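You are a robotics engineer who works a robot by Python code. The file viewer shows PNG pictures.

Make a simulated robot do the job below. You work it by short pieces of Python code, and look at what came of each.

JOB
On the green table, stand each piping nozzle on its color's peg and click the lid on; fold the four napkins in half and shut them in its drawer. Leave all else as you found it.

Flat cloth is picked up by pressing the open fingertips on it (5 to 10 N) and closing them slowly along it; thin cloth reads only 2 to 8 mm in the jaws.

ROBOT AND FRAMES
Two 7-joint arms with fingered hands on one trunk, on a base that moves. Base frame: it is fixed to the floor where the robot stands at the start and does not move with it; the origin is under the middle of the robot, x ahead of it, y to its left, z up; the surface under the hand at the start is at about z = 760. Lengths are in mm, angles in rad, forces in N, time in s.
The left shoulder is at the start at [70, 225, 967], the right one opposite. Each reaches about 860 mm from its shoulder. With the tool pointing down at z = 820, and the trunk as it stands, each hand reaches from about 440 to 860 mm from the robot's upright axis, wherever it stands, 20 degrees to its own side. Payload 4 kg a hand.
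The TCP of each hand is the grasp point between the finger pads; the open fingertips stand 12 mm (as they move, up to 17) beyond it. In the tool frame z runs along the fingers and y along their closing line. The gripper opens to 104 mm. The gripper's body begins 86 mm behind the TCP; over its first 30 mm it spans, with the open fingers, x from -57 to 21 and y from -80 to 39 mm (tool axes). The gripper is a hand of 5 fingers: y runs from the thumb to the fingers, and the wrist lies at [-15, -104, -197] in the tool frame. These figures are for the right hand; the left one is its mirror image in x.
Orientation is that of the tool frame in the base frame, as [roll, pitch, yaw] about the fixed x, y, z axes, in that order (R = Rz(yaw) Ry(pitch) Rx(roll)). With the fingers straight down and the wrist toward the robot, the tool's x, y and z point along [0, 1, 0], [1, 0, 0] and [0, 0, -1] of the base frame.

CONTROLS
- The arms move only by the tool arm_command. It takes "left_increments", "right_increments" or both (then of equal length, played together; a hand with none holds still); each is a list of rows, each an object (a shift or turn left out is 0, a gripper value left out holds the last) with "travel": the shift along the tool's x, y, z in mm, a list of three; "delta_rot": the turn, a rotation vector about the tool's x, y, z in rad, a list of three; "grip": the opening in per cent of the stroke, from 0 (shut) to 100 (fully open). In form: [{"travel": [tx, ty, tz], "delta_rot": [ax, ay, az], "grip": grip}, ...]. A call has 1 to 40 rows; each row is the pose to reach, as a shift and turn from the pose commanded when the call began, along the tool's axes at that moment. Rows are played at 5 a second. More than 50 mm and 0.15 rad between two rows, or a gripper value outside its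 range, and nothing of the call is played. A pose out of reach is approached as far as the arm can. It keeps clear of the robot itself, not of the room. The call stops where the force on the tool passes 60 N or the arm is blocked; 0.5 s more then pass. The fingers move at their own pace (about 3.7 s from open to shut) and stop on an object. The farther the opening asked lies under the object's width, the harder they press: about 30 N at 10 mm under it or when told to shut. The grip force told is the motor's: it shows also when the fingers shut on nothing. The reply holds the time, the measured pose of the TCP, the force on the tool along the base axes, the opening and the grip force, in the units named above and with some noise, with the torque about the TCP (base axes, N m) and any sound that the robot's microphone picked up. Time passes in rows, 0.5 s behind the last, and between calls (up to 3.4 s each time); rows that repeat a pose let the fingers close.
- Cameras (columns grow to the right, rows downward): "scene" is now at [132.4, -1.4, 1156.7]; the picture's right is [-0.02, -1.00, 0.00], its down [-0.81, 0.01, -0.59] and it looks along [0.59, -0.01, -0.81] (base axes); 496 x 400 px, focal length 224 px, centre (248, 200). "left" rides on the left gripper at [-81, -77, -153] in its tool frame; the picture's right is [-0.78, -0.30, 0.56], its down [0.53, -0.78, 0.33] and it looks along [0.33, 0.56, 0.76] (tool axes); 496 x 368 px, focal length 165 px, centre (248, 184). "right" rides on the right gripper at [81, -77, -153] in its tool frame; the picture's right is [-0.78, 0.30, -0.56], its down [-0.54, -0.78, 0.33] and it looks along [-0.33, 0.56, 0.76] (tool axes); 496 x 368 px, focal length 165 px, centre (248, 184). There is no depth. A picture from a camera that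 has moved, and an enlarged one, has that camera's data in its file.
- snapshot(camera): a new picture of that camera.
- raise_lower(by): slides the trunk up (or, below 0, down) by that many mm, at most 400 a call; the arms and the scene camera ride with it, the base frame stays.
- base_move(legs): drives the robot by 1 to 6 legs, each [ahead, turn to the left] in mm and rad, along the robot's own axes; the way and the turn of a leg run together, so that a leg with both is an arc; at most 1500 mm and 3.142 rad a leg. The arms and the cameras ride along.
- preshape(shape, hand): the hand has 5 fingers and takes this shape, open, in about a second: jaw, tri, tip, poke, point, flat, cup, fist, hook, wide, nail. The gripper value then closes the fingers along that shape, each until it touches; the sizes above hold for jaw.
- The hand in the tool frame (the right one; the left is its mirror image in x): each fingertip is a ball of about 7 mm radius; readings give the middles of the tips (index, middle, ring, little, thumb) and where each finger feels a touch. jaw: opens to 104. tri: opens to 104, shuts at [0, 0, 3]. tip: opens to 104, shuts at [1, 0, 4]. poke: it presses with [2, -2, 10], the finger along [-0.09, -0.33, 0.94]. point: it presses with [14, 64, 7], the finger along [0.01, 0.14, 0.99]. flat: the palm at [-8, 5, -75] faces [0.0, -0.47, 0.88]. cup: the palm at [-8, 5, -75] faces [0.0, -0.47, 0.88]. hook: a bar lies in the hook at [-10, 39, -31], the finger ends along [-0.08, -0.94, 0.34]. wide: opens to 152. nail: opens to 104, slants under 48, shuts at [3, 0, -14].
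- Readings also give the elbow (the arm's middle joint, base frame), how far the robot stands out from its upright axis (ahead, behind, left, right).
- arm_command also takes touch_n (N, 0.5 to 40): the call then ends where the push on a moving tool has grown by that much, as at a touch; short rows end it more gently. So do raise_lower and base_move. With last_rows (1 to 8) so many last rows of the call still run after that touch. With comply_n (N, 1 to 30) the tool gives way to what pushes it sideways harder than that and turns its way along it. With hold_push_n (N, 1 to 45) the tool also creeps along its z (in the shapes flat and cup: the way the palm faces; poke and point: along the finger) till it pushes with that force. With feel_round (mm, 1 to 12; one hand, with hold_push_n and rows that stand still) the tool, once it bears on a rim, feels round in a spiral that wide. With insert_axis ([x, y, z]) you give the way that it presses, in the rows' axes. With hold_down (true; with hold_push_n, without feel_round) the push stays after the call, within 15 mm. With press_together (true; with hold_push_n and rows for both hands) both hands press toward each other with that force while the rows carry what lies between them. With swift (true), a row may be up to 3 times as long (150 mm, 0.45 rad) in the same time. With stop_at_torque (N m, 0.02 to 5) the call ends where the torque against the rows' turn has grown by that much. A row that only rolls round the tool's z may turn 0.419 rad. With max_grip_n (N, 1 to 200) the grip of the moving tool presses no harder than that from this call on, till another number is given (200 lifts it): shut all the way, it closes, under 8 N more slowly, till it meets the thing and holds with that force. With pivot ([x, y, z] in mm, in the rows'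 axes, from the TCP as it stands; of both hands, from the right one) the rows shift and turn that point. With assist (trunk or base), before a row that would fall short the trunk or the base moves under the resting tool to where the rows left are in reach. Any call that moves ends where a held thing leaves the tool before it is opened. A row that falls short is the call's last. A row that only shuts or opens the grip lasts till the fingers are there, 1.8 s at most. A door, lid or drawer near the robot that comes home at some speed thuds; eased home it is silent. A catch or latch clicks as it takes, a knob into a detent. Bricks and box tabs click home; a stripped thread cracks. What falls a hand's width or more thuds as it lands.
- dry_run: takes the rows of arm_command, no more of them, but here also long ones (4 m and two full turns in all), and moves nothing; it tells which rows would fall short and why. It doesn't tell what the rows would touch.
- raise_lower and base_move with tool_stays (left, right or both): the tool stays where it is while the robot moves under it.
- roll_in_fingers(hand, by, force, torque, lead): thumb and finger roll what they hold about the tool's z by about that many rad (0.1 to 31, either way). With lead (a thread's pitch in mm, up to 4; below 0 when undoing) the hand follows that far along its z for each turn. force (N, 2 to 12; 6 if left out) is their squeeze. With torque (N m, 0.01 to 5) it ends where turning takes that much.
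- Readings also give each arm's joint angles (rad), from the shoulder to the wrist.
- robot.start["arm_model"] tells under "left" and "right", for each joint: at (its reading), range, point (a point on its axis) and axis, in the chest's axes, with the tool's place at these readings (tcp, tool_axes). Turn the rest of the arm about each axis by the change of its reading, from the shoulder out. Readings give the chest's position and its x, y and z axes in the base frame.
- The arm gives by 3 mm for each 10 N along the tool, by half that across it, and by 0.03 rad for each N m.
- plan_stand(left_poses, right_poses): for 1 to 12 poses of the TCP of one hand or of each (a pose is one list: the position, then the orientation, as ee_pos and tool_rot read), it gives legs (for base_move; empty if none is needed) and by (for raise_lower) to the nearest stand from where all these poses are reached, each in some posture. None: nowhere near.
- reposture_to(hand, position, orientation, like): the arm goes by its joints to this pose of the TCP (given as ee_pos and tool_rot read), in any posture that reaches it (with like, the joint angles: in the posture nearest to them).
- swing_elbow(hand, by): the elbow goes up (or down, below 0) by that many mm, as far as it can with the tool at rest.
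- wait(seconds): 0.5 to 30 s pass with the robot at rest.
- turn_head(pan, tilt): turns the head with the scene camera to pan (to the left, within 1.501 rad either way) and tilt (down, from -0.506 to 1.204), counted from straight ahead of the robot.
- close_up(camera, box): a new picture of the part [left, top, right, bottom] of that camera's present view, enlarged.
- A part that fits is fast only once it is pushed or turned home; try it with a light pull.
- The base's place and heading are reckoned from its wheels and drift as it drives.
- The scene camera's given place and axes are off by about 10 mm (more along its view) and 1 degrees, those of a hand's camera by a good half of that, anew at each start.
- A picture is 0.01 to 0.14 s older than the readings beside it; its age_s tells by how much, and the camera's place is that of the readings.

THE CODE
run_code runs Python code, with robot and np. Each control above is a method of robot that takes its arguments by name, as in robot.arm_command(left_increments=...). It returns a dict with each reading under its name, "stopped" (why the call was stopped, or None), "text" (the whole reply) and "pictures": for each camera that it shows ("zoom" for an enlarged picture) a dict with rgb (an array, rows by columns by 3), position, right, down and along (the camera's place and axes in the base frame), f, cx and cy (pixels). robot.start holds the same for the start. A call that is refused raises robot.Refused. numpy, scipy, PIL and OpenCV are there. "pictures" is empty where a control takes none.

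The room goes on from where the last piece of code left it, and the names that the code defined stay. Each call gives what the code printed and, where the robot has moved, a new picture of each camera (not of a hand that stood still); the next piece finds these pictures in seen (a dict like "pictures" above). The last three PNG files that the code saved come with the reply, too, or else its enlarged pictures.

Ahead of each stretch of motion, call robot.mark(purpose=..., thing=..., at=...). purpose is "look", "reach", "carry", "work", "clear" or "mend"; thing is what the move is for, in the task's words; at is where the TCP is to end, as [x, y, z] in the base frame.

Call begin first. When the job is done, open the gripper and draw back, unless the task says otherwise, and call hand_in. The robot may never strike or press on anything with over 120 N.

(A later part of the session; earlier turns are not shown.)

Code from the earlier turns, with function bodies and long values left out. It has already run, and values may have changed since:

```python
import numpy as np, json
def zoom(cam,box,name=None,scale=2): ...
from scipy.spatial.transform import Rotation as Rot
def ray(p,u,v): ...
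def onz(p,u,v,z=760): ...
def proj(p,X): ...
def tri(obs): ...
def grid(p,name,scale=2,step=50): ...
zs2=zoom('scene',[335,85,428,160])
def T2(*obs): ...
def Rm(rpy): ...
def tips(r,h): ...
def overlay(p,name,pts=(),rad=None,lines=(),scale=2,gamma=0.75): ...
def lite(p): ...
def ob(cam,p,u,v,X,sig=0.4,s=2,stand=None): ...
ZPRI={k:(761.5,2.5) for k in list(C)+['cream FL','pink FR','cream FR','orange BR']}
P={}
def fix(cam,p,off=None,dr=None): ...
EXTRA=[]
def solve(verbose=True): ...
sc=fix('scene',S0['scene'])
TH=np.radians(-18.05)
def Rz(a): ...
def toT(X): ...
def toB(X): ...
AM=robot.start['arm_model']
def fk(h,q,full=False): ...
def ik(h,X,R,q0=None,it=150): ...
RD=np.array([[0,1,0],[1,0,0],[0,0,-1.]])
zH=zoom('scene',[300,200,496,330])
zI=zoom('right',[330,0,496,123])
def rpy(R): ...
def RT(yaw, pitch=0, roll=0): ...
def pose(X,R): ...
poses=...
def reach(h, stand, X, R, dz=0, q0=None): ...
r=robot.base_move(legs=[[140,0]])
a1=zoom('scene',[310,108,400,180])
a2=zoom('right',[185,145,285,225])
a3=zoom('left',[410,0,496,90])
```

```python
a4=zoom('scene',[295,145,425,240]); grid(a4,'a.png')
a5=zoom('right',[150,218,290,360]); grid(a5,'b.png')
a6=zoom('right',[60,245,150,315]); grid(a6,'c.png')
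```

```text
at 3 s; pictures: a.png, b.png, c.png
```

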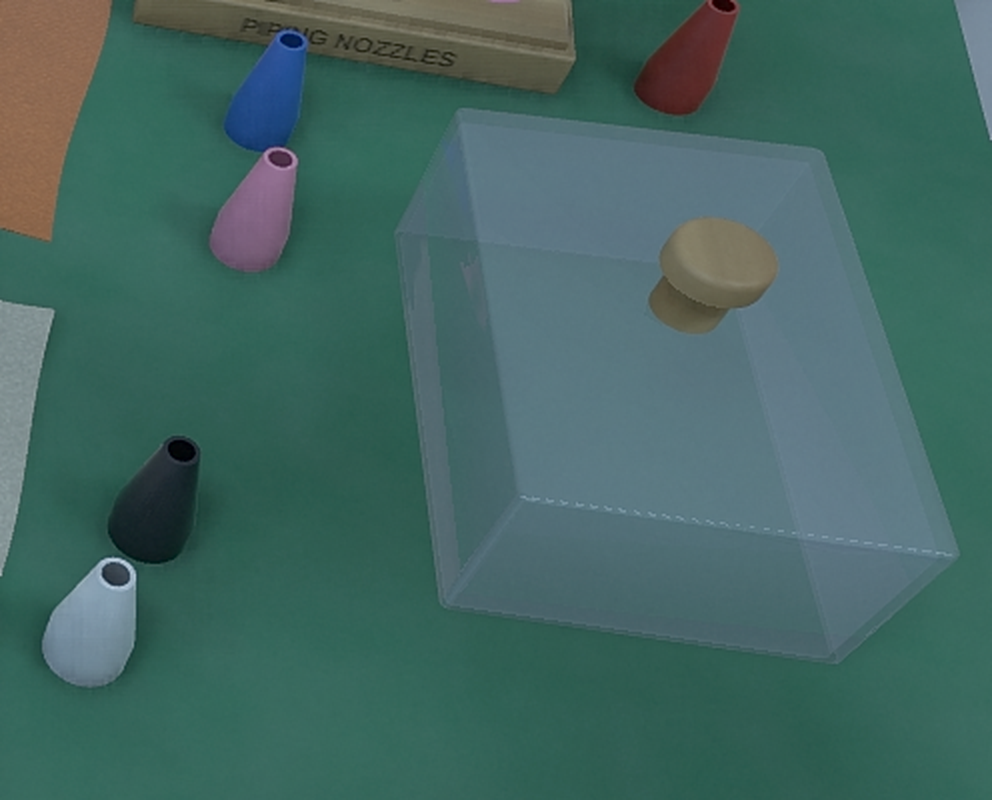

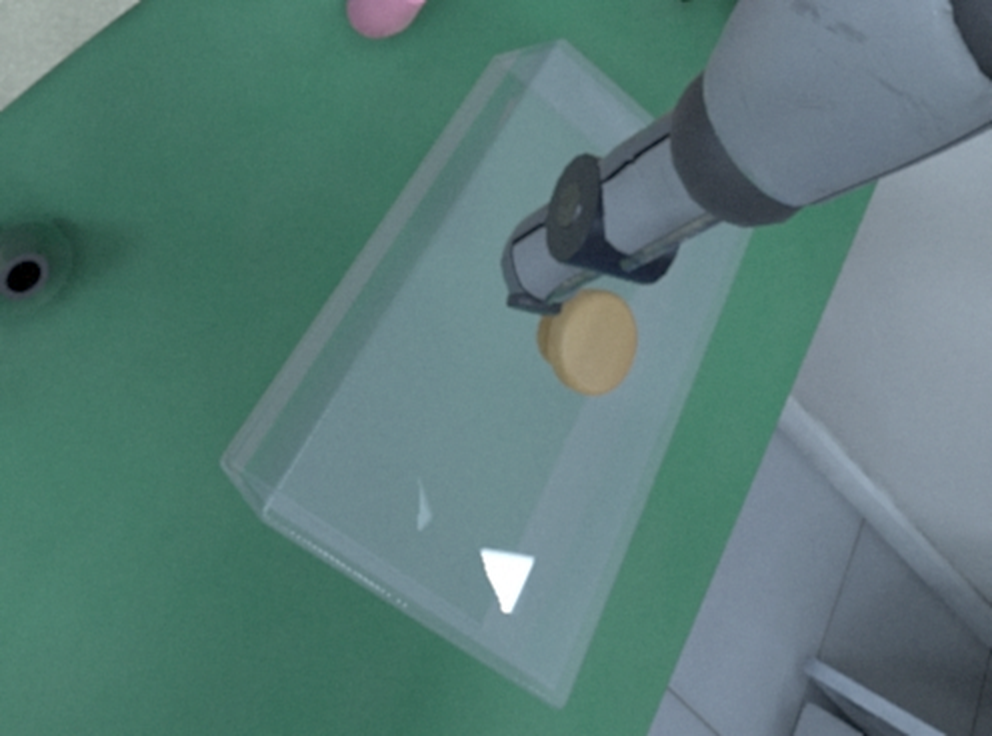

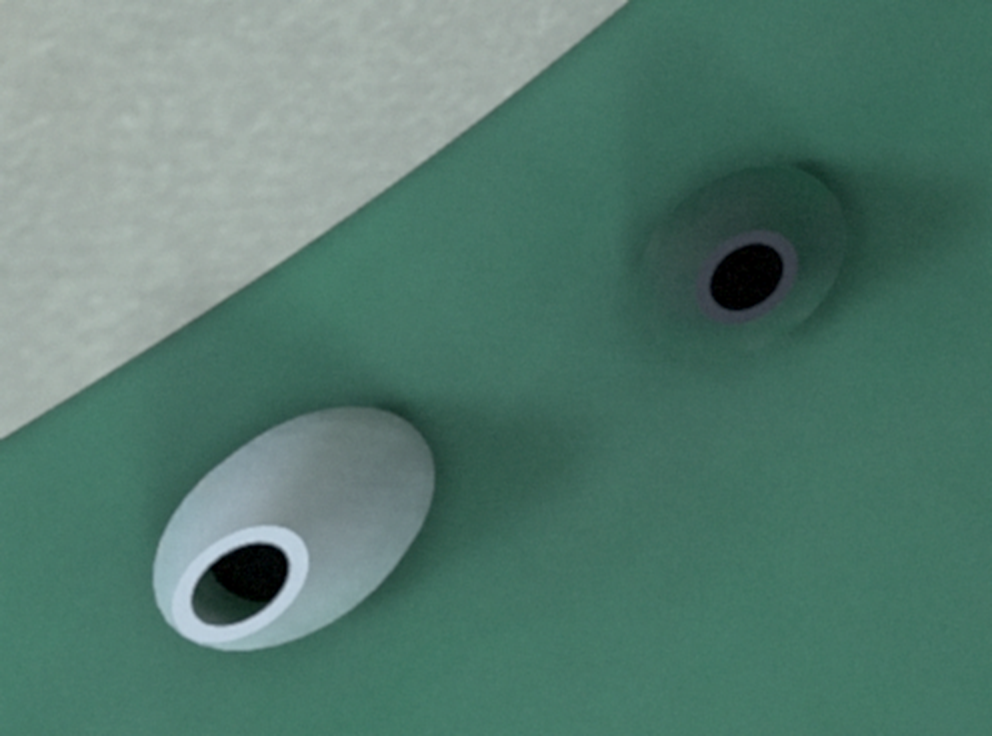

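```python
def obs(cam,p,d,sig=0.2,s=2):
    for k,uv in d.items(): ob(cam,p,*uv,k,sig,s)
obs('scene',a1,{'blue tip':(210,97),'white tip':(388,123),'black tip':(569,150),'red tip':(202,197),'yel tip':(385,227),'pink tip':(575,255),
 'blue disc':(190,157),'white disc':(364,184),'black disc':(541,211),'red disc':(180,259),'yel disc':(361,288),'pink disc':(545,317),
 'bluenoz':(255,414),'pinknoz':(239,585),'yelnoz':(866,196),'rednoz':(879,363),'rack FL bot':(28,388),'rack FR bot':(636,491),'orange BR':(9,162),'knob':(877,719)})
obs('right',a2,{'blue tip':(632,131),'red tip':(541,218),'yel tip':(657,351),'pink tip':(769,480),'blue disc':(595,159),'red disc':(505,246),'yel disc':(617,374),'pink disc':(726,497),'black disc':(799,399),
 'bluenoz':(398,465),'pinknoz':(215,651),'rack FL bot':(313,257),'rack FR bot':(692,675),'orange BR':(492,41)})
obs('left',a3,{'blue tip':(775,150),'red tip':(947,271),'blue disc':(733,255),'orange BR':(342,460),'rack FL bot':(695,692)},0.3)
obs('scene',a4,{'blacknoz':(181,449),'whitenoz':(116,573),'cream BR':(54,309),'orange FR':(52,240),'lid FLb':(443,607),'lid FRb':(838,663),'lid BLb':(396,233),'lid FLt':(520,497),'lid FRt':(959,554),'lid BRt':(822,149),'lid BLt':(460,108)},0.3)
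obs('right',a5,{'lid FLb':(220,463),'lid BLb':(494,56),'lid FLt':(264,516),'lid FRt':(562,710),'lid BLt':(563,38),'knob':(596,342)},0.4)
obs('right',a6,{'whitenoz':(240,584),'blacknoz':(747,276)})
obs('scene',zs2,{},0.3)
for k,uv in {'lid FLb':(172,704),'lid FRb':(722,769),'lid BLb':(112,292),'lid FLt':(283,485),'lid FRt':(890,545),'lid BRt':(707,116)}.items(): ob('scene',zs2,*uv,k,0.3,stand=0)
for k in ['lid FLb','lid FRb','lid BLb','rack FR bot']: ZPRI[k]=(760,2)
for k in ['yelnoz','rednoz']: ZPRI[k]=(806.7,20)
ZPRI['black tip']=(812,20)
NZ=['bluenoz','pinknoz','whitenoz','blacknoz','yelnoz','rednoz']
PC=['blue','white','black','red','yel','pink']
def same(names,ax=2,sg=0.3):
    return lambda pt:[(pt[n][ax]-np.mean([pt[m][ax] for m in names]))/sg for n in names]
EXTRA[:]=[same(NZ),same([c+' tip' for c in PC]),same([c+' disc' for c in PC]),lambda pt:np.concatenate([(pt[c+' tip'][:2]-pt[c+' disc'][:2])/0.5 for c in PC]),same(['lid FLt','lid FRt','lid BRt','lid BLt'],sg=0.5)]
solve()
for k in P: print(k,P[k],toT(P[k]))
```

```text
scene [ 1.2  3.3 13.8] [0.28, 0.55, 0.65]
left [ 3.4 -2.2  4.6] [0.56, -0.33, -0.33]
right [-0.5  2.1  1.6] [-0.09, 0.15, -0.44]
drift {0: [-0.4293, 0.2687, -0.001], 1: None}
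rms 0.3944188949042358
blue disc [ 939.2 -297.9  788.2] [ 534.6 -146.2  788.2]
blue tip [ 939.2 -297.8  809.5] [ 534.6 -146.2  809.5]
bluenoz [ 797.2 -275.4  805.8] [ 392.7 -168.8  805.8]
cream BL [789.5  59.9 760.9] [281.5 147.5 760.9]
cream BR [ 699.9 -173.5  760.9] [ 268.6 -102.1  760.9]
cream FL [554.1 152.4 761.7] [ 29.1 162.6 761.7]
cream FR [462.9 -81.2 761.9] [ 14.7 -87.8 761.9]
orange BL [1053.9  -16.   760.1] [556.4 157.3 760.1]
orange BR [ 979.4 -256.1  760. ] [560. -94. 760.]
orange FL [808.1  60.1 761.8] [299.1 153.5 761.8]
orange FR [ 737.2 -179.1  759.4] [305.9 -95.9 759.4]
pink BR [795.1  98.3 760.6] [275.  185.8 760.6]
pink FR [554.9 177.1 762.5] [ 22.2 186.3 762.5]
pinknoz [ 731.6 -254.3  805.9] [ 323.8 -169.1  805.9]
purple BR [1054.7    8.3  761.2] [549.6 180.7 761.2]
purple FR [817.7  96.5 762.4] [297.  191.1 762.4]
rack BL top [ 975.4 -279.   787.7] [ 563.2 -117.1  787.7]
rack FL bot [ 865.6 -238.3  760.1] [ 446.3 -112.4  760.1]
red disc [ 889.1 -282.4  788.1] [ 482.2 -147.   788.1]
red tip [ 889.2 -282.3  809.5] [ 482.3 -146.9  809.5]
white disc [ 923.9 -348.   788.1] [ 535.6 -198.6  788.1]
white tip [ 923.9 -348.   809.5] [ 535.7 -198.6  809.5]
yel disc [ 873.6 -332.3  788.1] [ 483.  -199.3  788.1]
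yel tip [ 873.6 -332.3  809.5] [ 482.9 -199.2  809.5]
blacknoz [ 599.7 -188.   805.8] [ 177.9 -146.9  805.8]
whitenoz [ 553.6 -157.6  805.9] [ 124.6 -132.3  805.9]
black disc [ 908.4 -398.   788.1] [ 536.5 -251.   788.1]
black tip [ 908.5 -398.   809.5] [ 536.5 -250.9  809.5]
knob [ 638.  -356.3  851.7] [ 266.4 -295.1  851.7]
lid BLb [ 736.4 -314.7  760.3] [ 347.1 -225.1  760.3]
lid BLt [ 737.5 -316.3  823. ] [ 348.6 -226.2  823. ]
lid BRt [ 712.  -438.3  823. ] [ 362.2 -350.1  823. ]
lid FLb [ 566.1 -279.5  760.1] [ 174.2 -244.3  760.1]
lid FLt [ 566.  -280.1  822.8] [ 174.3 -245.   822.8]
lid FRb [ 540.2 -400.9  760.2] [ 187.3 -367.8  760.2]
lid FRt [ 540.6 -401.4  823.1] [ 187.8 -368.1  823.1]
pink disc [ 858.5 -382.5  788.1] [ 484.1 -251.7  788.1]
pink tip [ 858.4 -382.5  809.5] [ 484.1 -251.7  809.5]
rack FR bot [ 814.1 -406.3  760. ] [ 449.4 -288.1  760. ]
rednoz [ 812.9 -453.4  805.8] [ 462.8 -333.2  805.8]
yelnoz [ 888.3 -480.9  805.8] [ 543.  -336.   805.8]
at 3 s; pictures: none, as the robot has not moved
```

```python
robot.mark(purpose='reach',thing='blue piping nozzle',at=[797,-275,790])
r=robot.preshape(shape='tri',hand='right'); last=r
print(r['right_fingertips'],r['right_opening'],r['right_ee_pos'],r['right_tool_rot'])
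```

```text
[[9.2, 58.4, 2.8], [-8.7, 59.1, 4.0], [-25.5, -6.9, -50.0], [-36.7, -8.2, -55.2], [-0.4, -59.1, 1.8]] 102.0 [697.9, -251.8, 991.8] [3.14, 0.0, 1.569]
at 4 s; pictures: scene
```

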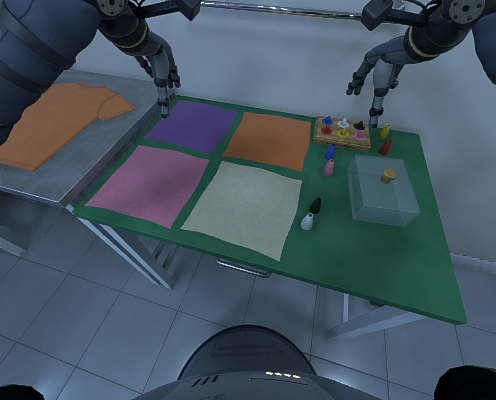

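```python
from scipy.spatial.transform import Slerp
def cur(h,r=None):
    r=r or last; return np.array(r[h+'_ee_pos'],float),Rm(r[h+'_tool_rot'])
GR={'left':100,'right':100}
def dense(wps,blend=40,n=400):
    # wps: list of (pos,R); returns dense list with rounded corners; parameter t = index of waypoint
    Pp=np.array([w[0] for w in wps],float);m=len(wps)
    t=np.linspace(0,m-1,(m-1)*n+1)
    X=np.stack([np.interp(t,np.arange(m),Pp[:,k]) for k in range(3)],1)
    bl=[blend]*m if np.isscalar(blend) else [0]+list(blend)+[0]
    for i in range(1,m-1):
        la=np.linalg.norm(Pp[i]-Pp[i-1]);lb=np.linalg.norm(Pp[i+1]-Pp[i])
        if la<1e-6 or lb<1e-6 or bl[i]<=0: continue
        fa=min(bl[i]/la,0.5);fb=min(bl[i]/lb,0.5)
        A=Pp[i]+(Pp[i-1]-Pp[i])*fa;B=Pp[i]+(Pp[i+1]-Pp[i])*fb
        k=(t>=i-fa)&(t<=i+fb);s=((t[k]-(i-fa))/(fa+fb))[:,None]
        X[k]=(1-s)**2*A+2*s*(1-s)*Pp[i]+s**2*B
    Rs=Slerp(np.arange(m),Rot.from_matrix([w[1] for w in wps]))(t)
    return t,X,Rs
def plan(hands,v=40,w=0.12,acc=12,blend=40,vend=None,minrows=0,slow=None):
    # hands: {hand:[(pos,R,grip),...]} same number of waypoints; grip applies on the way TO that waypoint
    D={}
    for h,wp in hands.items():
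        p0,R0=cur(h);D[h]=dense([(p0,R0)]+[(np.array(a[0],float),a[1]) for a in wp],blend)
    t=list(D.values())[0][0]
    ds=np.zeros(len(t)-1)
    for h,(tt,X,Rs) in D.items():
        ds=np.maximum(ds,np.maximum(np.linalg.norm(np.diff(X,axis=0),axis=1),(Rs[1:]*Rs[:-1].inv()).magnitude()*v/w))
    ds=np.maximum(ds,1e-6);s=np.r_[0,np.cumsum(ds)]
    vl=np.full(len(s),float(v))
    if slow:
        for k,vv in slow.items(): vl[(t>=k)&(t<=k+1)]=vv   # segment k (0 = first)
    vl[0]=min(vl[0],3);vl[-1]=min(vl[-1],vend or 2)
    for i in range(1,len(s)): vl[i]=min(vl[i],np.sqrt(vl[i-1]**2+2*acc*ds[i-1]))
    for i in range(len(s)-2,-1,-1): vl[i]=min(vl[i],np.sqrt(vl[i+1]**2+2*acc*ds[i]))
    T=np.r_[0,np.cumsum(2*ds/(vl[1:]+vl[:-1]))];N=max(int(np.ceil(T[-1])),minrows,1)
    idx=np.clip(np.searchsorted(T,np.linspace(0,T[-1],N+1)[1:]),0,len(t)-1);idx[-1]=len(t)-1
    out={}
    for h,(tt,X,Rs) in D.items():
        out[h]=[]
        for i in idx:
            seg=min(int(np.ceil(t[i]-1e-9))-1,len(hands[h])-1);a=hands[h][max(seg,0)]
            out[h].append((X[i],Rs[int(i)].as_matrix(),a[2] if len(a)>2 else None))
    return out
def torows(h,seq):
    p0,R0=cur(h);rows=[]
    for X,R,g in seq:
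        d={'travel':[float(x) for x in R0.T@(np.array(X)-p0)],'delta_rot':[float(x) for x in Rot.from_matrix(R0.T@R).as_rotvec()]}
        if g is not None: d['grip']=float(g)
        rows.append(d)
    return rows
def brief(r,hs=('right',)):
    print('t',r['t'],'stopped:',r['stopped'])
    for h in hs: print(' ',h,np.array(r[h+'_ee_pos']),'T',toT(r[h+'_ee_pos']),np.round(r[h+'_tool_rot'],3).tolist(),'F',r[h+'_force'],'open',r[h+'_opening'],'gf',r[h+'_grasp_force'])
    for l in r['text'].split('\n'):
        k=l.split(':')[0]
        if k not in robot.start and l.strip(): print('  |',l)
def play(pl,**kw):
    global last
    r=robot.arm_command(**{h+'_increments':torows(h,s) for h,s in pl.items()},**kw);last=r;brief(r,tuple(pl));return r
def dry(pl):
    r=robot.dry_run(**{h+'_increments':torows(h,s) for h,s in pl.items()});print(len(list(pl.values())[0]),'rows;',r['text']);return r
def hold(h,n=1,g=None):
    p,R=cur(h);return [(p,R,g)]*n
# wall
m1=zoom('right',[335,80,418,142]);grid(m1,'a.png')
m2=zoom('left',[125,15,208,77]);grid(m2,'b.png')
m3=zoom('scene',[340,20,440,135]);grid(m3,'c.png')
```

```text
at 4 s; pictures: a.png, b.png, c.png
```

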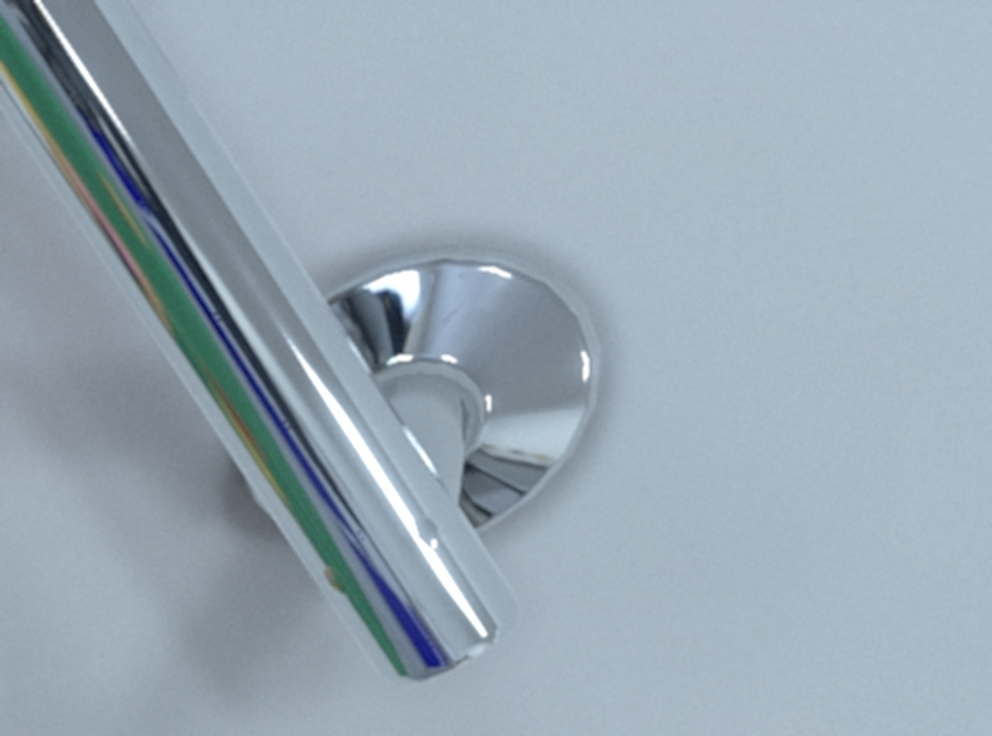

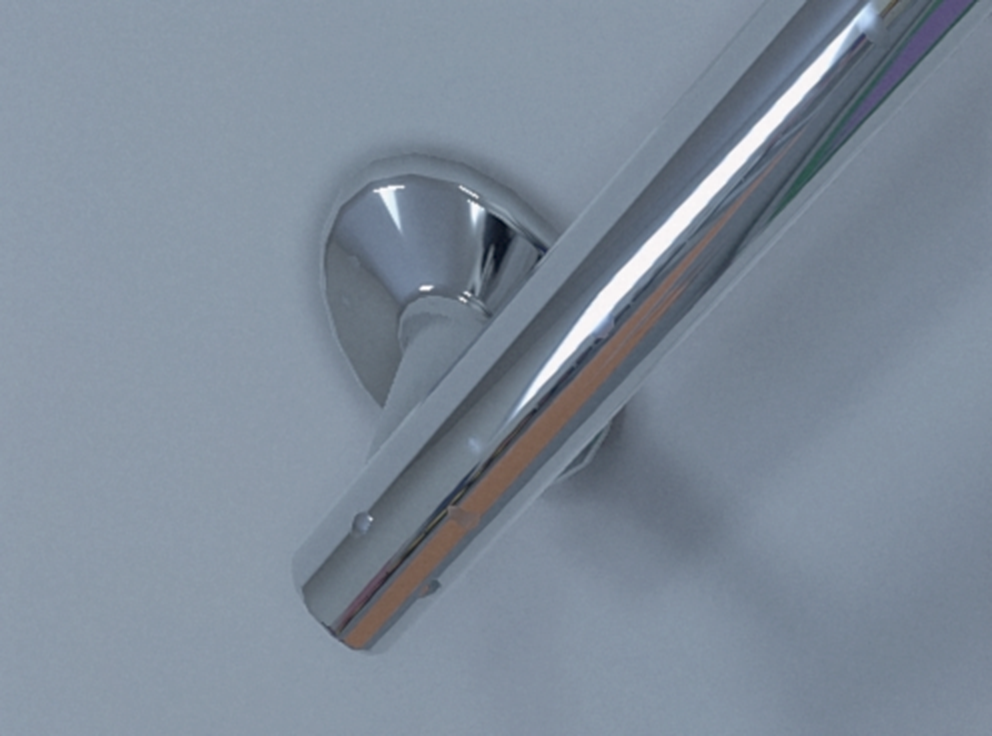

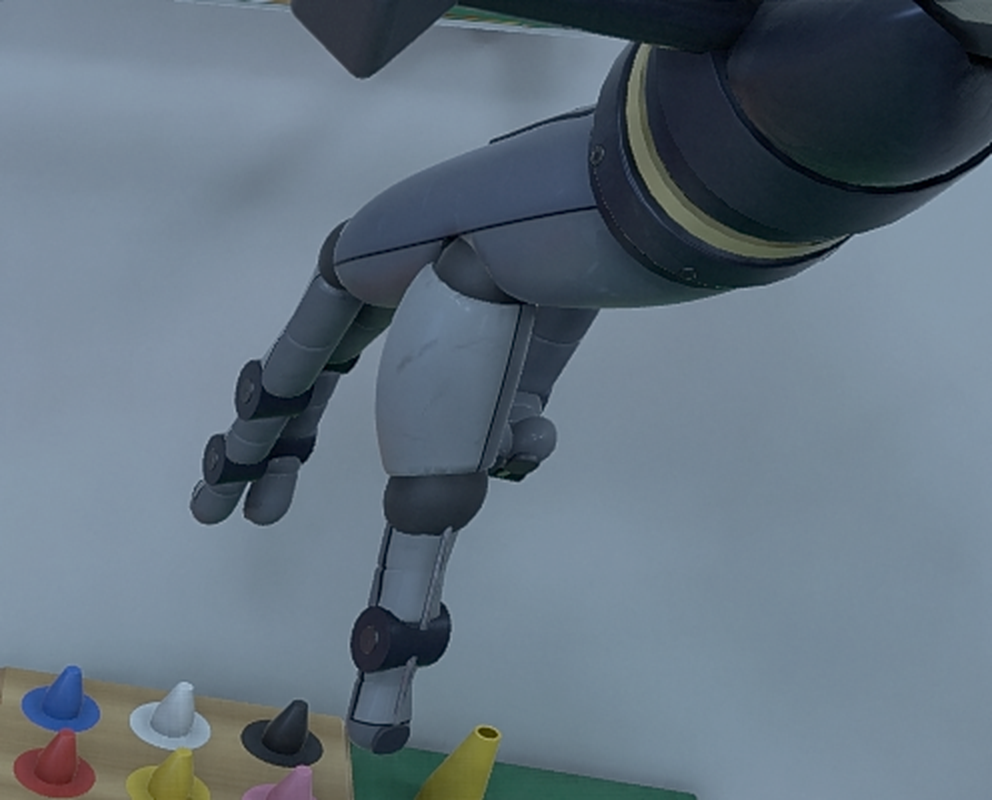

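```python
X,e=tri([(fix('right',zI),537/2,255/2),(fix('right',m1),422/2,405/2)]);print('mount',toT(X),e)
R1=RT(0.15)
pl=plan({'right':[(np.r_[P['bluenoz'][:2],828],R1,40)]},v=25,minrows=10)
d=dry(pl)
r=play(pl);print(r['right_fingertips'],r['right_joint angles'],r['chest position'])
```

```text
mount [ 595.2 -222.1 1077.1] [0.5, 0.5]
10 rows; every row is in reach
right fingertips at the last pose, as now bent (base frame): [[856.0, -276.0, 825.0], [854.0, -294.0, 824.0], [785.0, -299.0, 878.0], [782.0, -310.0, 884.0], [739.0, -266.0, 826.0]]
t 6.6 stopped: None
  right [ 797.3 -275.   828.1] T [ 392.7 -168.4  828.1] [3.14, -0.002, 1.405] F [-0.2, 0.6, 1.0] open 42.0 gf 0.0
  | right joints allow a turn about the tool's z of: [1.92, -1.92]
[[9.2, 27.2, 4.0], [-8.4, 27.6, 4.5], [-24.7, -7.6, -55.0], [-35.4, -9.6, -62.3], [0.8, -28.7, 2.8]] [1.096, 0.764, -0.986, 1.557, 0.754, -1.34, 0.819] [142.0, -0.2, 1067.6]
at 7 s; pictures: scene, right
```

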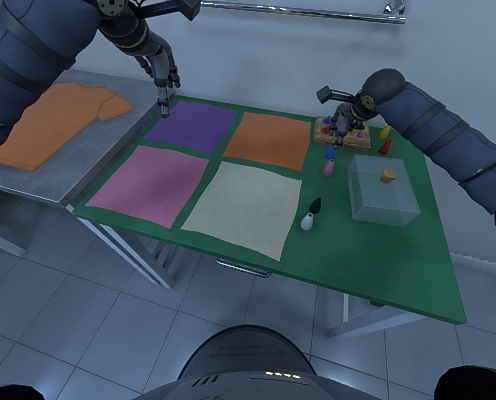

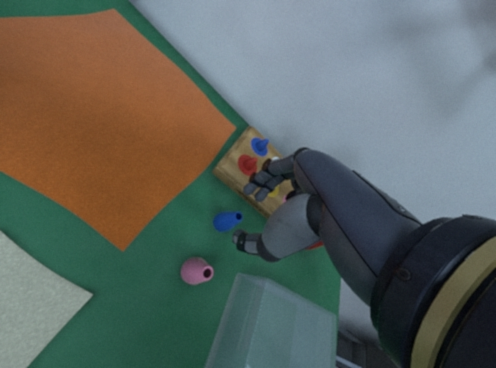

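```python
b1=zoom('right',[170,120,330,295]); overlay(fix('right',b1),'a.png',list(tips(last,'right')[[0,1,4]]),7)
b2=zoom('right',[205,120,300,200]); grid(b2,'b.png')
b3=zoom('left',[390,0,496,130]); grid(b3,'c.png')
```

```text
at 7 s; pictures: a.png, b.png, c.png
```

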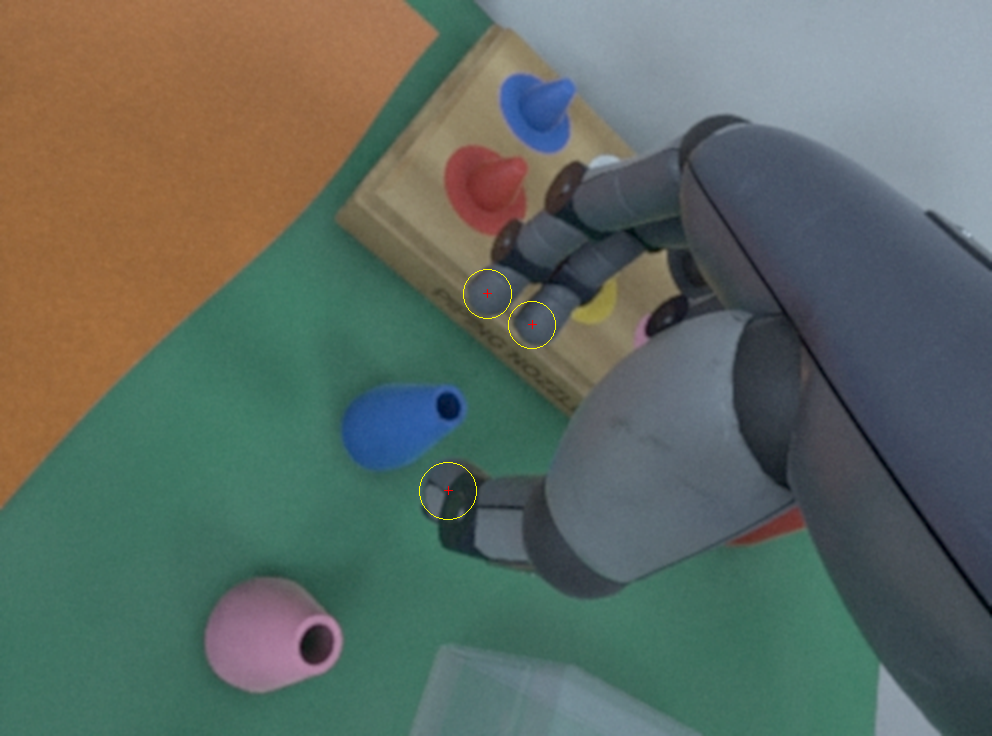

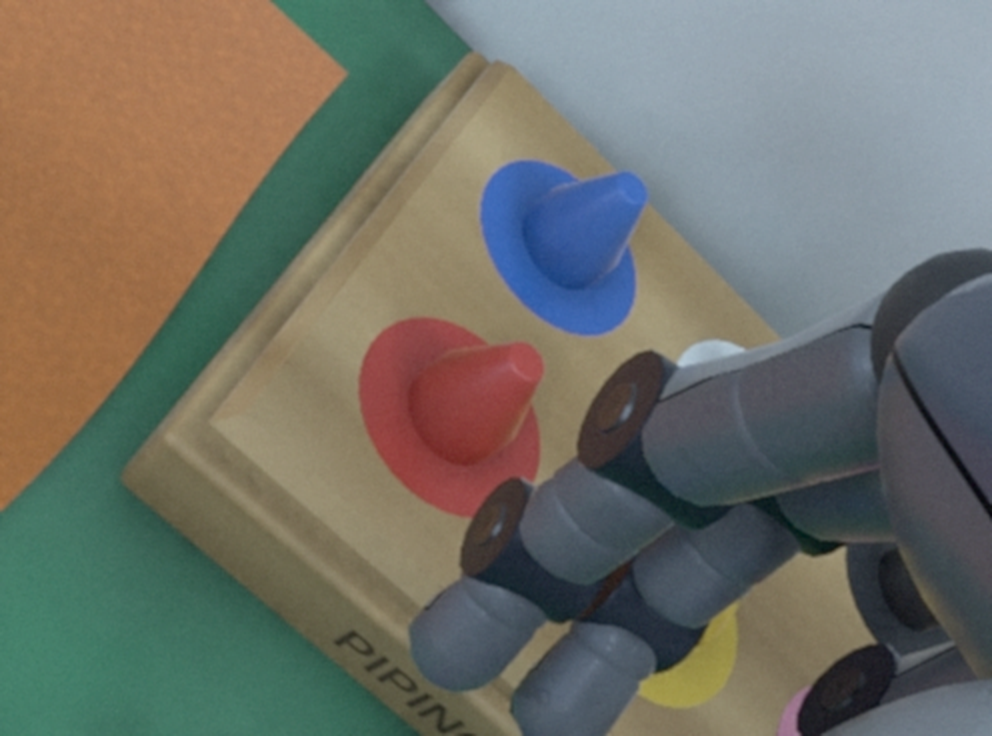

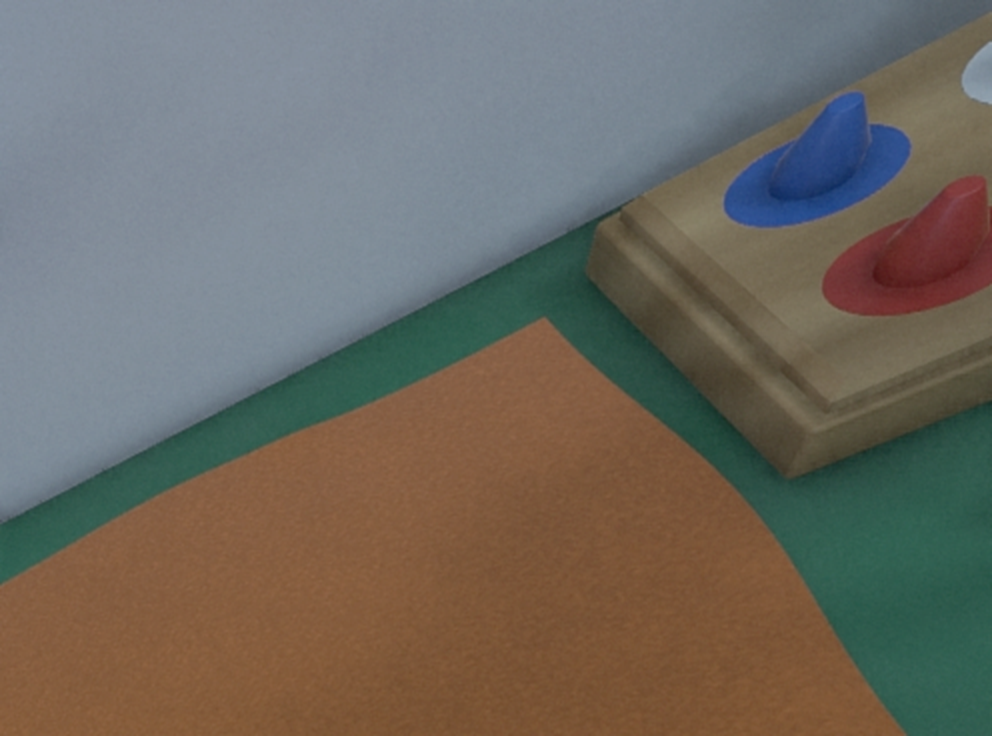

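```python
obs('right',b1,{'bluenoz':(449,405),'pinknoz':(317,644),'lid BLb':(441,646)},0.25)
obs('right',b2,{'blue tip':(629,188),'red tip':(526,362),'blue disc':(558,247),'red disc':(450,417),'orange BR':(348,73),'rack FL bot':(121,479)},0.25)
tr=tips(last,'right')
ob('right',b1,489,291,tr[0],0.8);ob('right',b1,534,320,tr[1],0.8)
solve()
for k in NZ+[c+' tip' for c in PC]+['blue disc','orange BR']: print(k,P[k],toT(P[k]))
p0,R0=cur('right');q=fix('right',b2)
for nm,(u,v),xx in [('DIP',(492,527),17),('PIP',(619,405),19),('MCP',(950,320),12)]:
    o,d=ray(q,u/2,v/2);o=R0.T@(o-p0);d=R0.T@d
    print(nm,[o+d*(x-o[0])/d[0] for x in (xx-3,xx,xx+3)])
X,e=tri([(fix('right',zI),537/2,255/2),(fix('right',m1),422/2,405/2)]);print('mount',toT(X),e)
for u,v in [(5,520),(600,215)]: print('table back',toT(onz(fix('left',b3),u/2,v/2)))
```

```text
scene [ 1.6  3.2 12.8] [0.21, 0.48, 0.67]
left [ 3.4 -2.6  4.1] [0.44, -0.36, -0.25]
right [-0.2  2.4  1.4] [-0.11, 0.04, -0.43]
drift {0: [-0.7486, 0.1472, -0.0007], 1: None}
rms 0.42454479390205185
bluenoz [ 796.7 -275.2  805.5] [ 392.2 -168.9  805.5]
pinknoz [ 731.1 -254.1  805.6] [ 323.3 -169.1  805.6]
whitenoz [ 552.9 -157.5  805.7] [ 123.9 -132.4  805.7]
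blacknoz [ 599.1 -187.9  805.6] [ 177.2 -147.   805.6]
yelnoz [ 887.3 -480.3  805.6] [ 541.8 -335.7  805.6]
rednoz [ 812.  -452.9  805.6] [ 461.8 -333.   805.6]
blue tip [ 938.7 -297.4  808.9] [ 534.1 -145.9  808.9]
white tip [ 923.4 -347.7  808.9] [ 535.2 -198.5  808.9]
black tip [ 908.1 -397.8  808.9] [ 536.  -250.8  808.9]
red tip [ 888.7 -282.1  808.9] [ 481.8 -146.9  808.9]
yel tip [ 873.2 -332.1  808.8] [ 482.6 -199.2  808.8]
pink tip [ 858.  -382.4  808.9] [ 483.7 -251.7  808.9]
blue disc [ 938.7 -297.5  787.5] [ 534.1 -146.   787.5]
orange BR [ 978.9 -255.6  759.4] [559.3 -93.7 759.4]
DIP [array([14. , 39.4, -4.8]), array([ 17. ,  34. , -11.5]), array([ 20. ,  28.7, -18.1])]
PIP [array([ 16. ,  44.9, -30.9]), array([ 19. ,  39.1, -36.5]), array([ 22. ,  33.4, -42.1])]
MCP [array([  9. ,  35.8, -75.5]), array([ 12. ,  31. , -78.6]), array([ 15. ,  26.1, -81.8])]
mount [ 595.7 -222.3 1076.4] [0.5, 0.5]
table back [595.5  96.7 760. ]
table back [ 593.8 -120.9  760. ]
at 7 s; pictures: none, as the robot has not moved
```

```python
ZG=788.0
X=np.r_[P['bluenoz'][:2],ZG]
pl=plan({'right':[(X,R1,32)]},v=14,acc=8)
pl['right']+=[(X,R1,0)]*2
r=play(pl,max_grip_n=8);print(r['right_fingertips'])
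c1=zoom('right',[205,160,300,250]); grid(c1,'a.png')
c2=zoom('scene',[300,105,383,180]); grid(c2,'b.png')
```

```text
t 9.9 stopped: None
  right [ 796.6 -275.7  788.1] T [ 392.2 -169.3  788.1] [3.138, -0.002, 1.407] F [0.4, 0.7, 3.9] open 15.9 gf 7.4
  | left_mean force: [-0.06, -0.79, -0.75]
  | right_mean force: [0.17, 0.94, 3.25]
  | right_touch: [[6.2, 8.3, 5.0], [-3.7, 9.2, 10.1], -, -, [-0.3, -12.2, 4.4]]
  | right joints allow a turn about the tool's z of: [1.92, -1.92]
[[7.7, 12.3, 4.0], [-7.6, 11.6, 5.0], [-24.5, -6.7, -60.7], [-35.9, -7.6, -67.1], [0.4, -16.9, 2.0]]
at 10 s; pictures: scene, right, a.png, b.png
```

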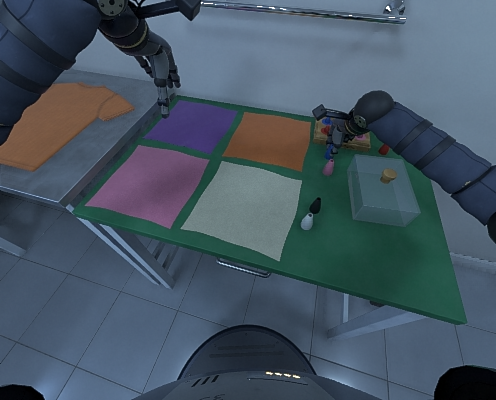

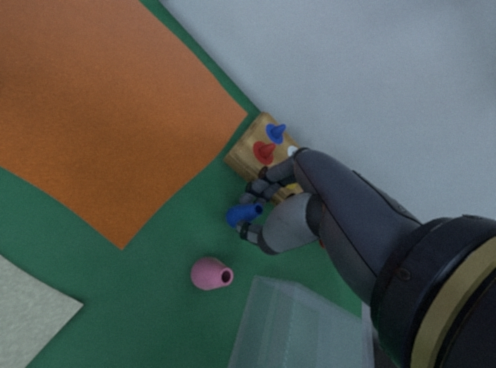

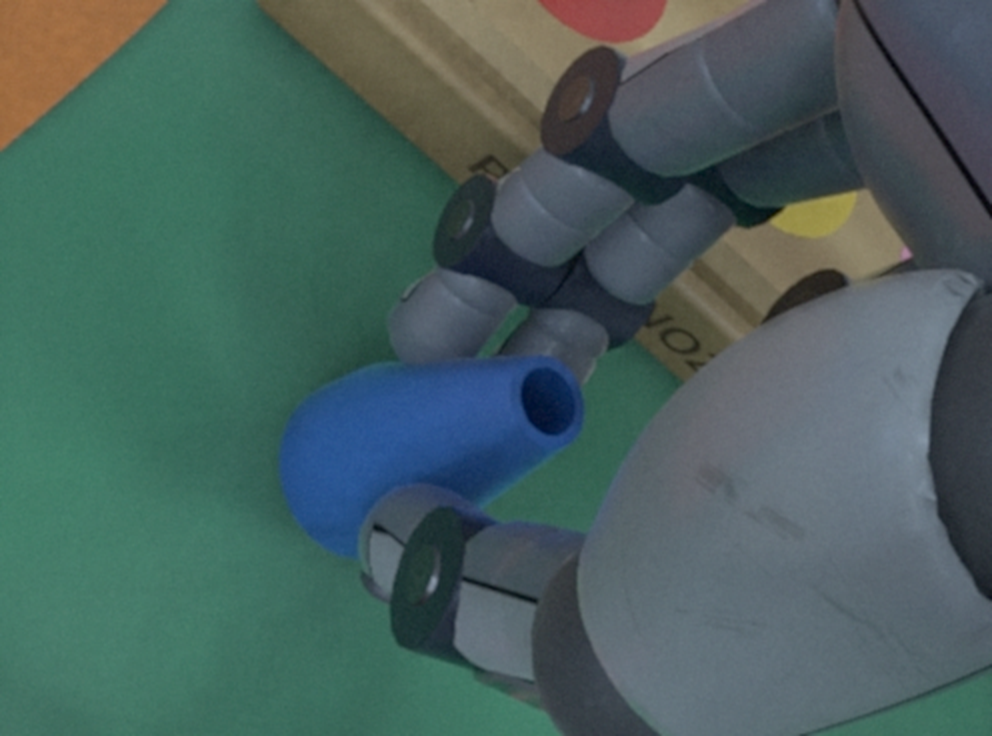

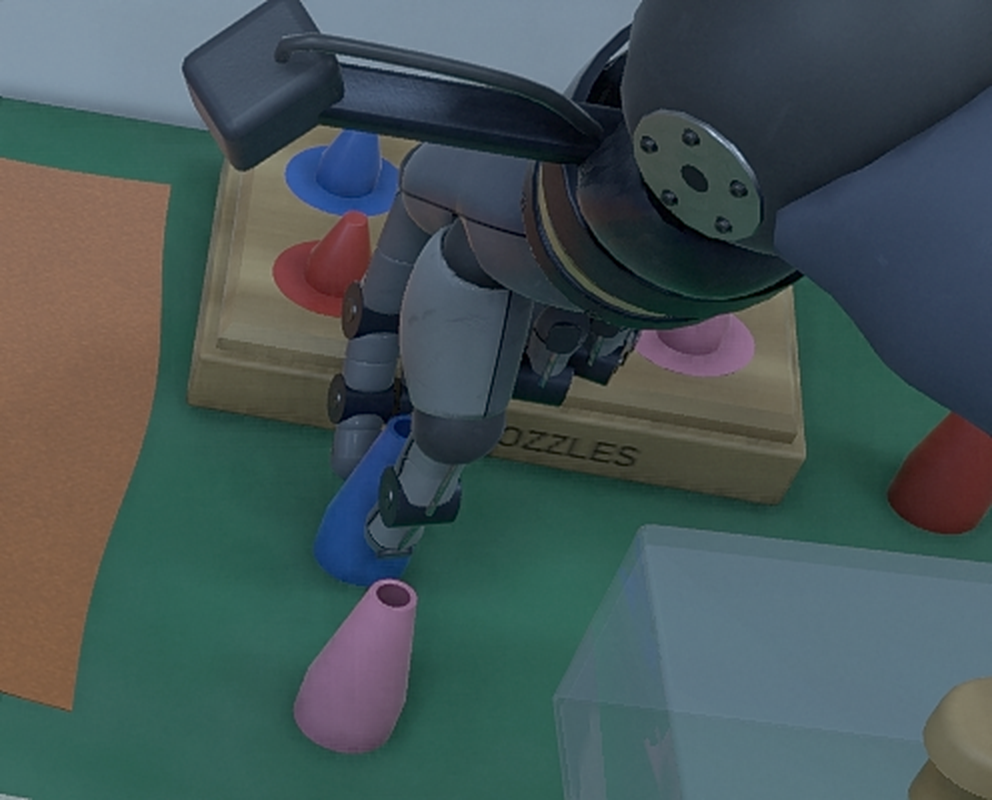

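```python
def circ(c,r,n=48,R=np.eye(3)):
    a=np.linspace(0,2*np.pi,n+1);return [np.array(c)+R@np.array([r*np.cos(t),r*np.sin(t),0]) for t in a]
def noz_lines(base,R=np.eye(3)):
    base=np.array(base);return [circ(base,13,R=R),circ(base+R@[0,0,46.2],5.6,R=R),circ(base+R@[0,0,10],13,R=R)]
def peg_lines(c):
    return [circ(P[c+' tip'],3),circ(P[c+' disc'],17)]
OFF=np.array([0,-2.0,0])  # nozzle axis in the tool frame
def above(c,z,R): 
    X=np.r_[P[c+' tip'][:2],z]-R@OFF;return X
p0,R0=cur('right')
XT=above('blue',846,R1)
robot.mark(purpose='carry',thing='blue piping nozzle',at=list(above('blue',817,R1)))
pl=plan({'right':[(np.r_[p0[:2],866],R1),(np.r_[XT[:2],866],R1),(XT,R1)]},v=30,acc=10,blend=[35,20])
d=dry(pl)
if 'every row' in d['text']:
    r=play(pl);print(r['right_fingertips'])
    p0,R0=cur('right')
    c1=zoom('right',[195,165,290,245]); overlay(fix('right',c1),'a.png',lines=noz_lines(p0+R0@OFF-[0,0,28.7])+peg_lines('blue'))
    c2=zoom('scene',[295,85,378,152]); overlay(fix('scene',c2),'b.png',lines=noz_lines(p0+R0@OFF-[0,0,28.7])+peg_lines('blue'))
    c3=zoom('left',[413,0,496,62]); overlay(fix('left',c3),'c.png',lines=noz_lines(p0+R0@OFF-[0,0,28.7])+peg_lines('blue'))
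```

```text
11 rows; every row is in reach
right fingertips at the last pose, as now bent (base frame): [[954.0, -292.0, 841.0], [951.0, -307.0, 841.0], [930.0, -321.0, 906.0], [927.0, -332.0, 912.0], [924.0, -295.0, 843.0]]
t 12.5 stopped: None
  right [ 941.1 -298.   845.2] T [ 536.5 -145.7  845.2] [-3.136, 0.0, 1.405] F [0.4, 0.0, 0.9] open 15.0 gf 8.0
  | right_touch: [[5.6, 8.4, 5.5], [-6.3, 6.6, 7.4], -, -, [0.2, -12.6, 3.5]]
  | right joints allow a turn about the tool's z of: [0.524, -0.349]
[[7.7, 12.3, 4.0], [-8.2, 11.0, 4.9], [-24.8, -4.6, -65.6], [-37.4, -5.7, -70.5], [0.4, -16.9, 2.0]]
at 12 s; pictures: scene, right, a.png, b.png, c.png
```

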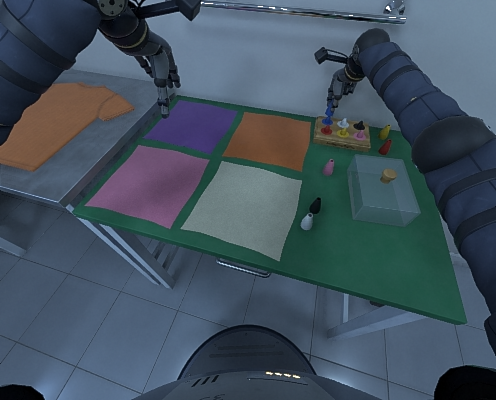

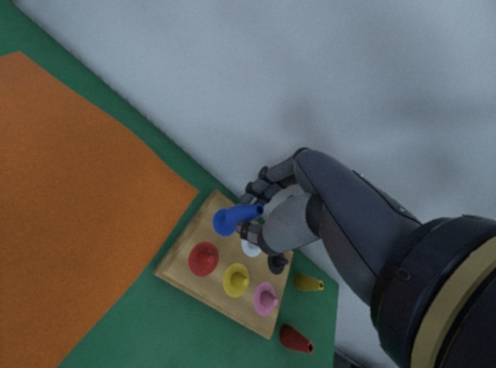

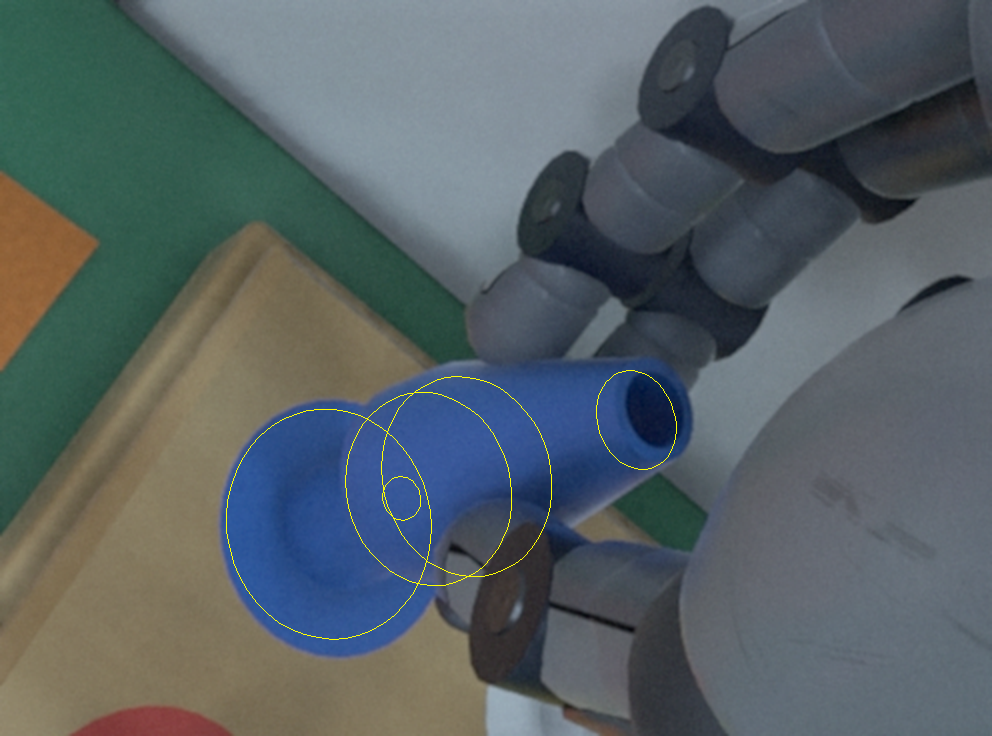

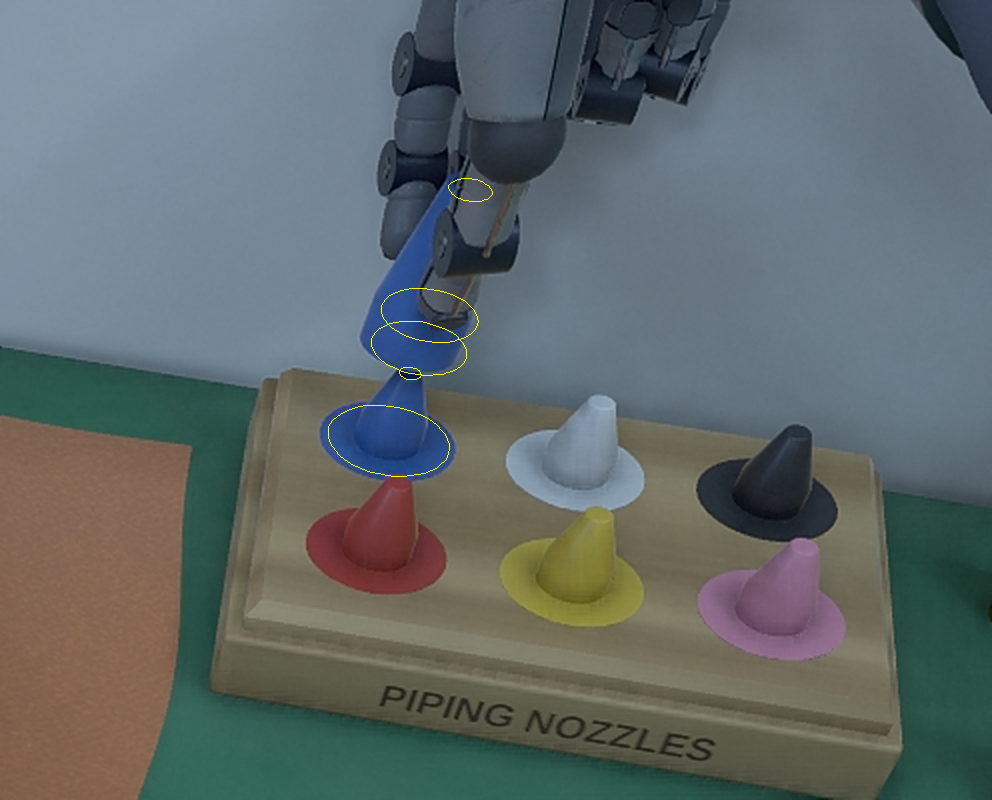

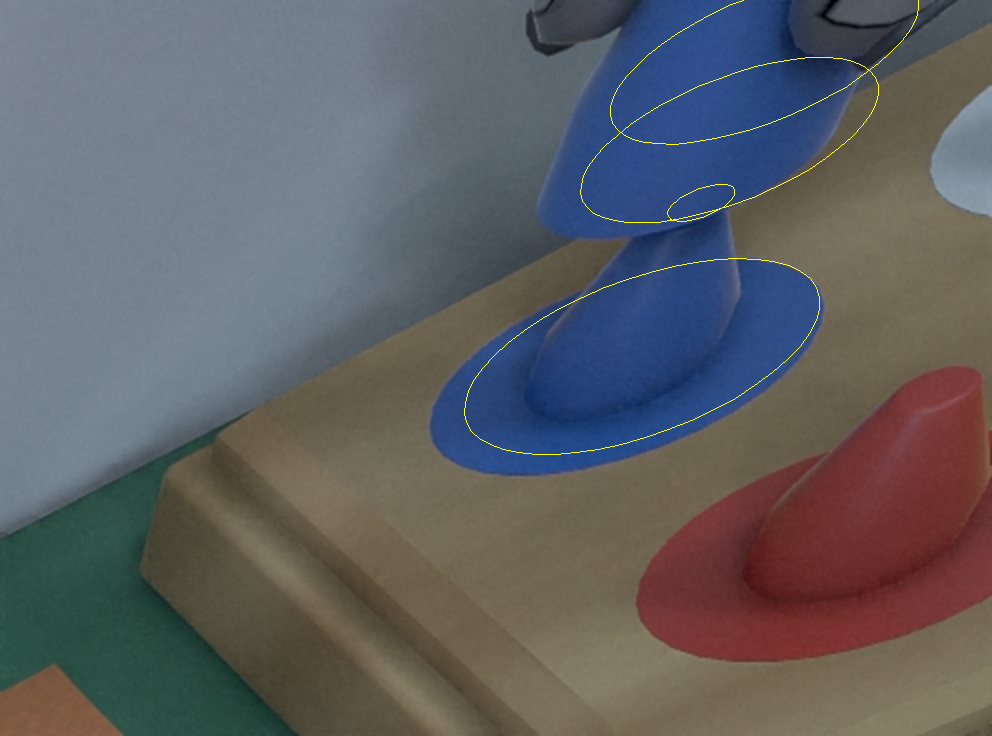

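```python
e1=zoom('right',[180,225,340,360]); grid(e1,'a.png')
OFF=np.array([0,-0.5,0])
XT=above('blue',817,R1)
pl=plan({'right':[(np.r_[XT[:2],838],R1),(XT,R1)]},v=5,acc=4,blend=4)
r=play(pl,touch_n=6)
c1=zoom('right',[195,165,290,245]); overlay(fix('right',c1),'b.png',lines=noz_lines(P['blue disc']))
c3=zoom('left',[413,0,496,62]); overlay(fix('left',c3),'c.png',lines=noz_lines(P['blue disc']))
```

```text
t 14.2 stopped: None
  right [ 939.4 -297.6  816.9] T [ 534.8 -145.9  816.9] [-3.136, 0.002, 1.405] F [0.0, 0.6, 1.2] open 15.0 gf 8.2
  | right_touch: [[6.1, 8.9, 5.2], [-6.1, 8.0, 9.4], -, -, [0.2, -11.9, 3.6]]
  | right joints allow a turn about the tool's z of: [0.524, -0.349]
at 14 s; pictures: scene, right, a.png, b.png, c.png
```

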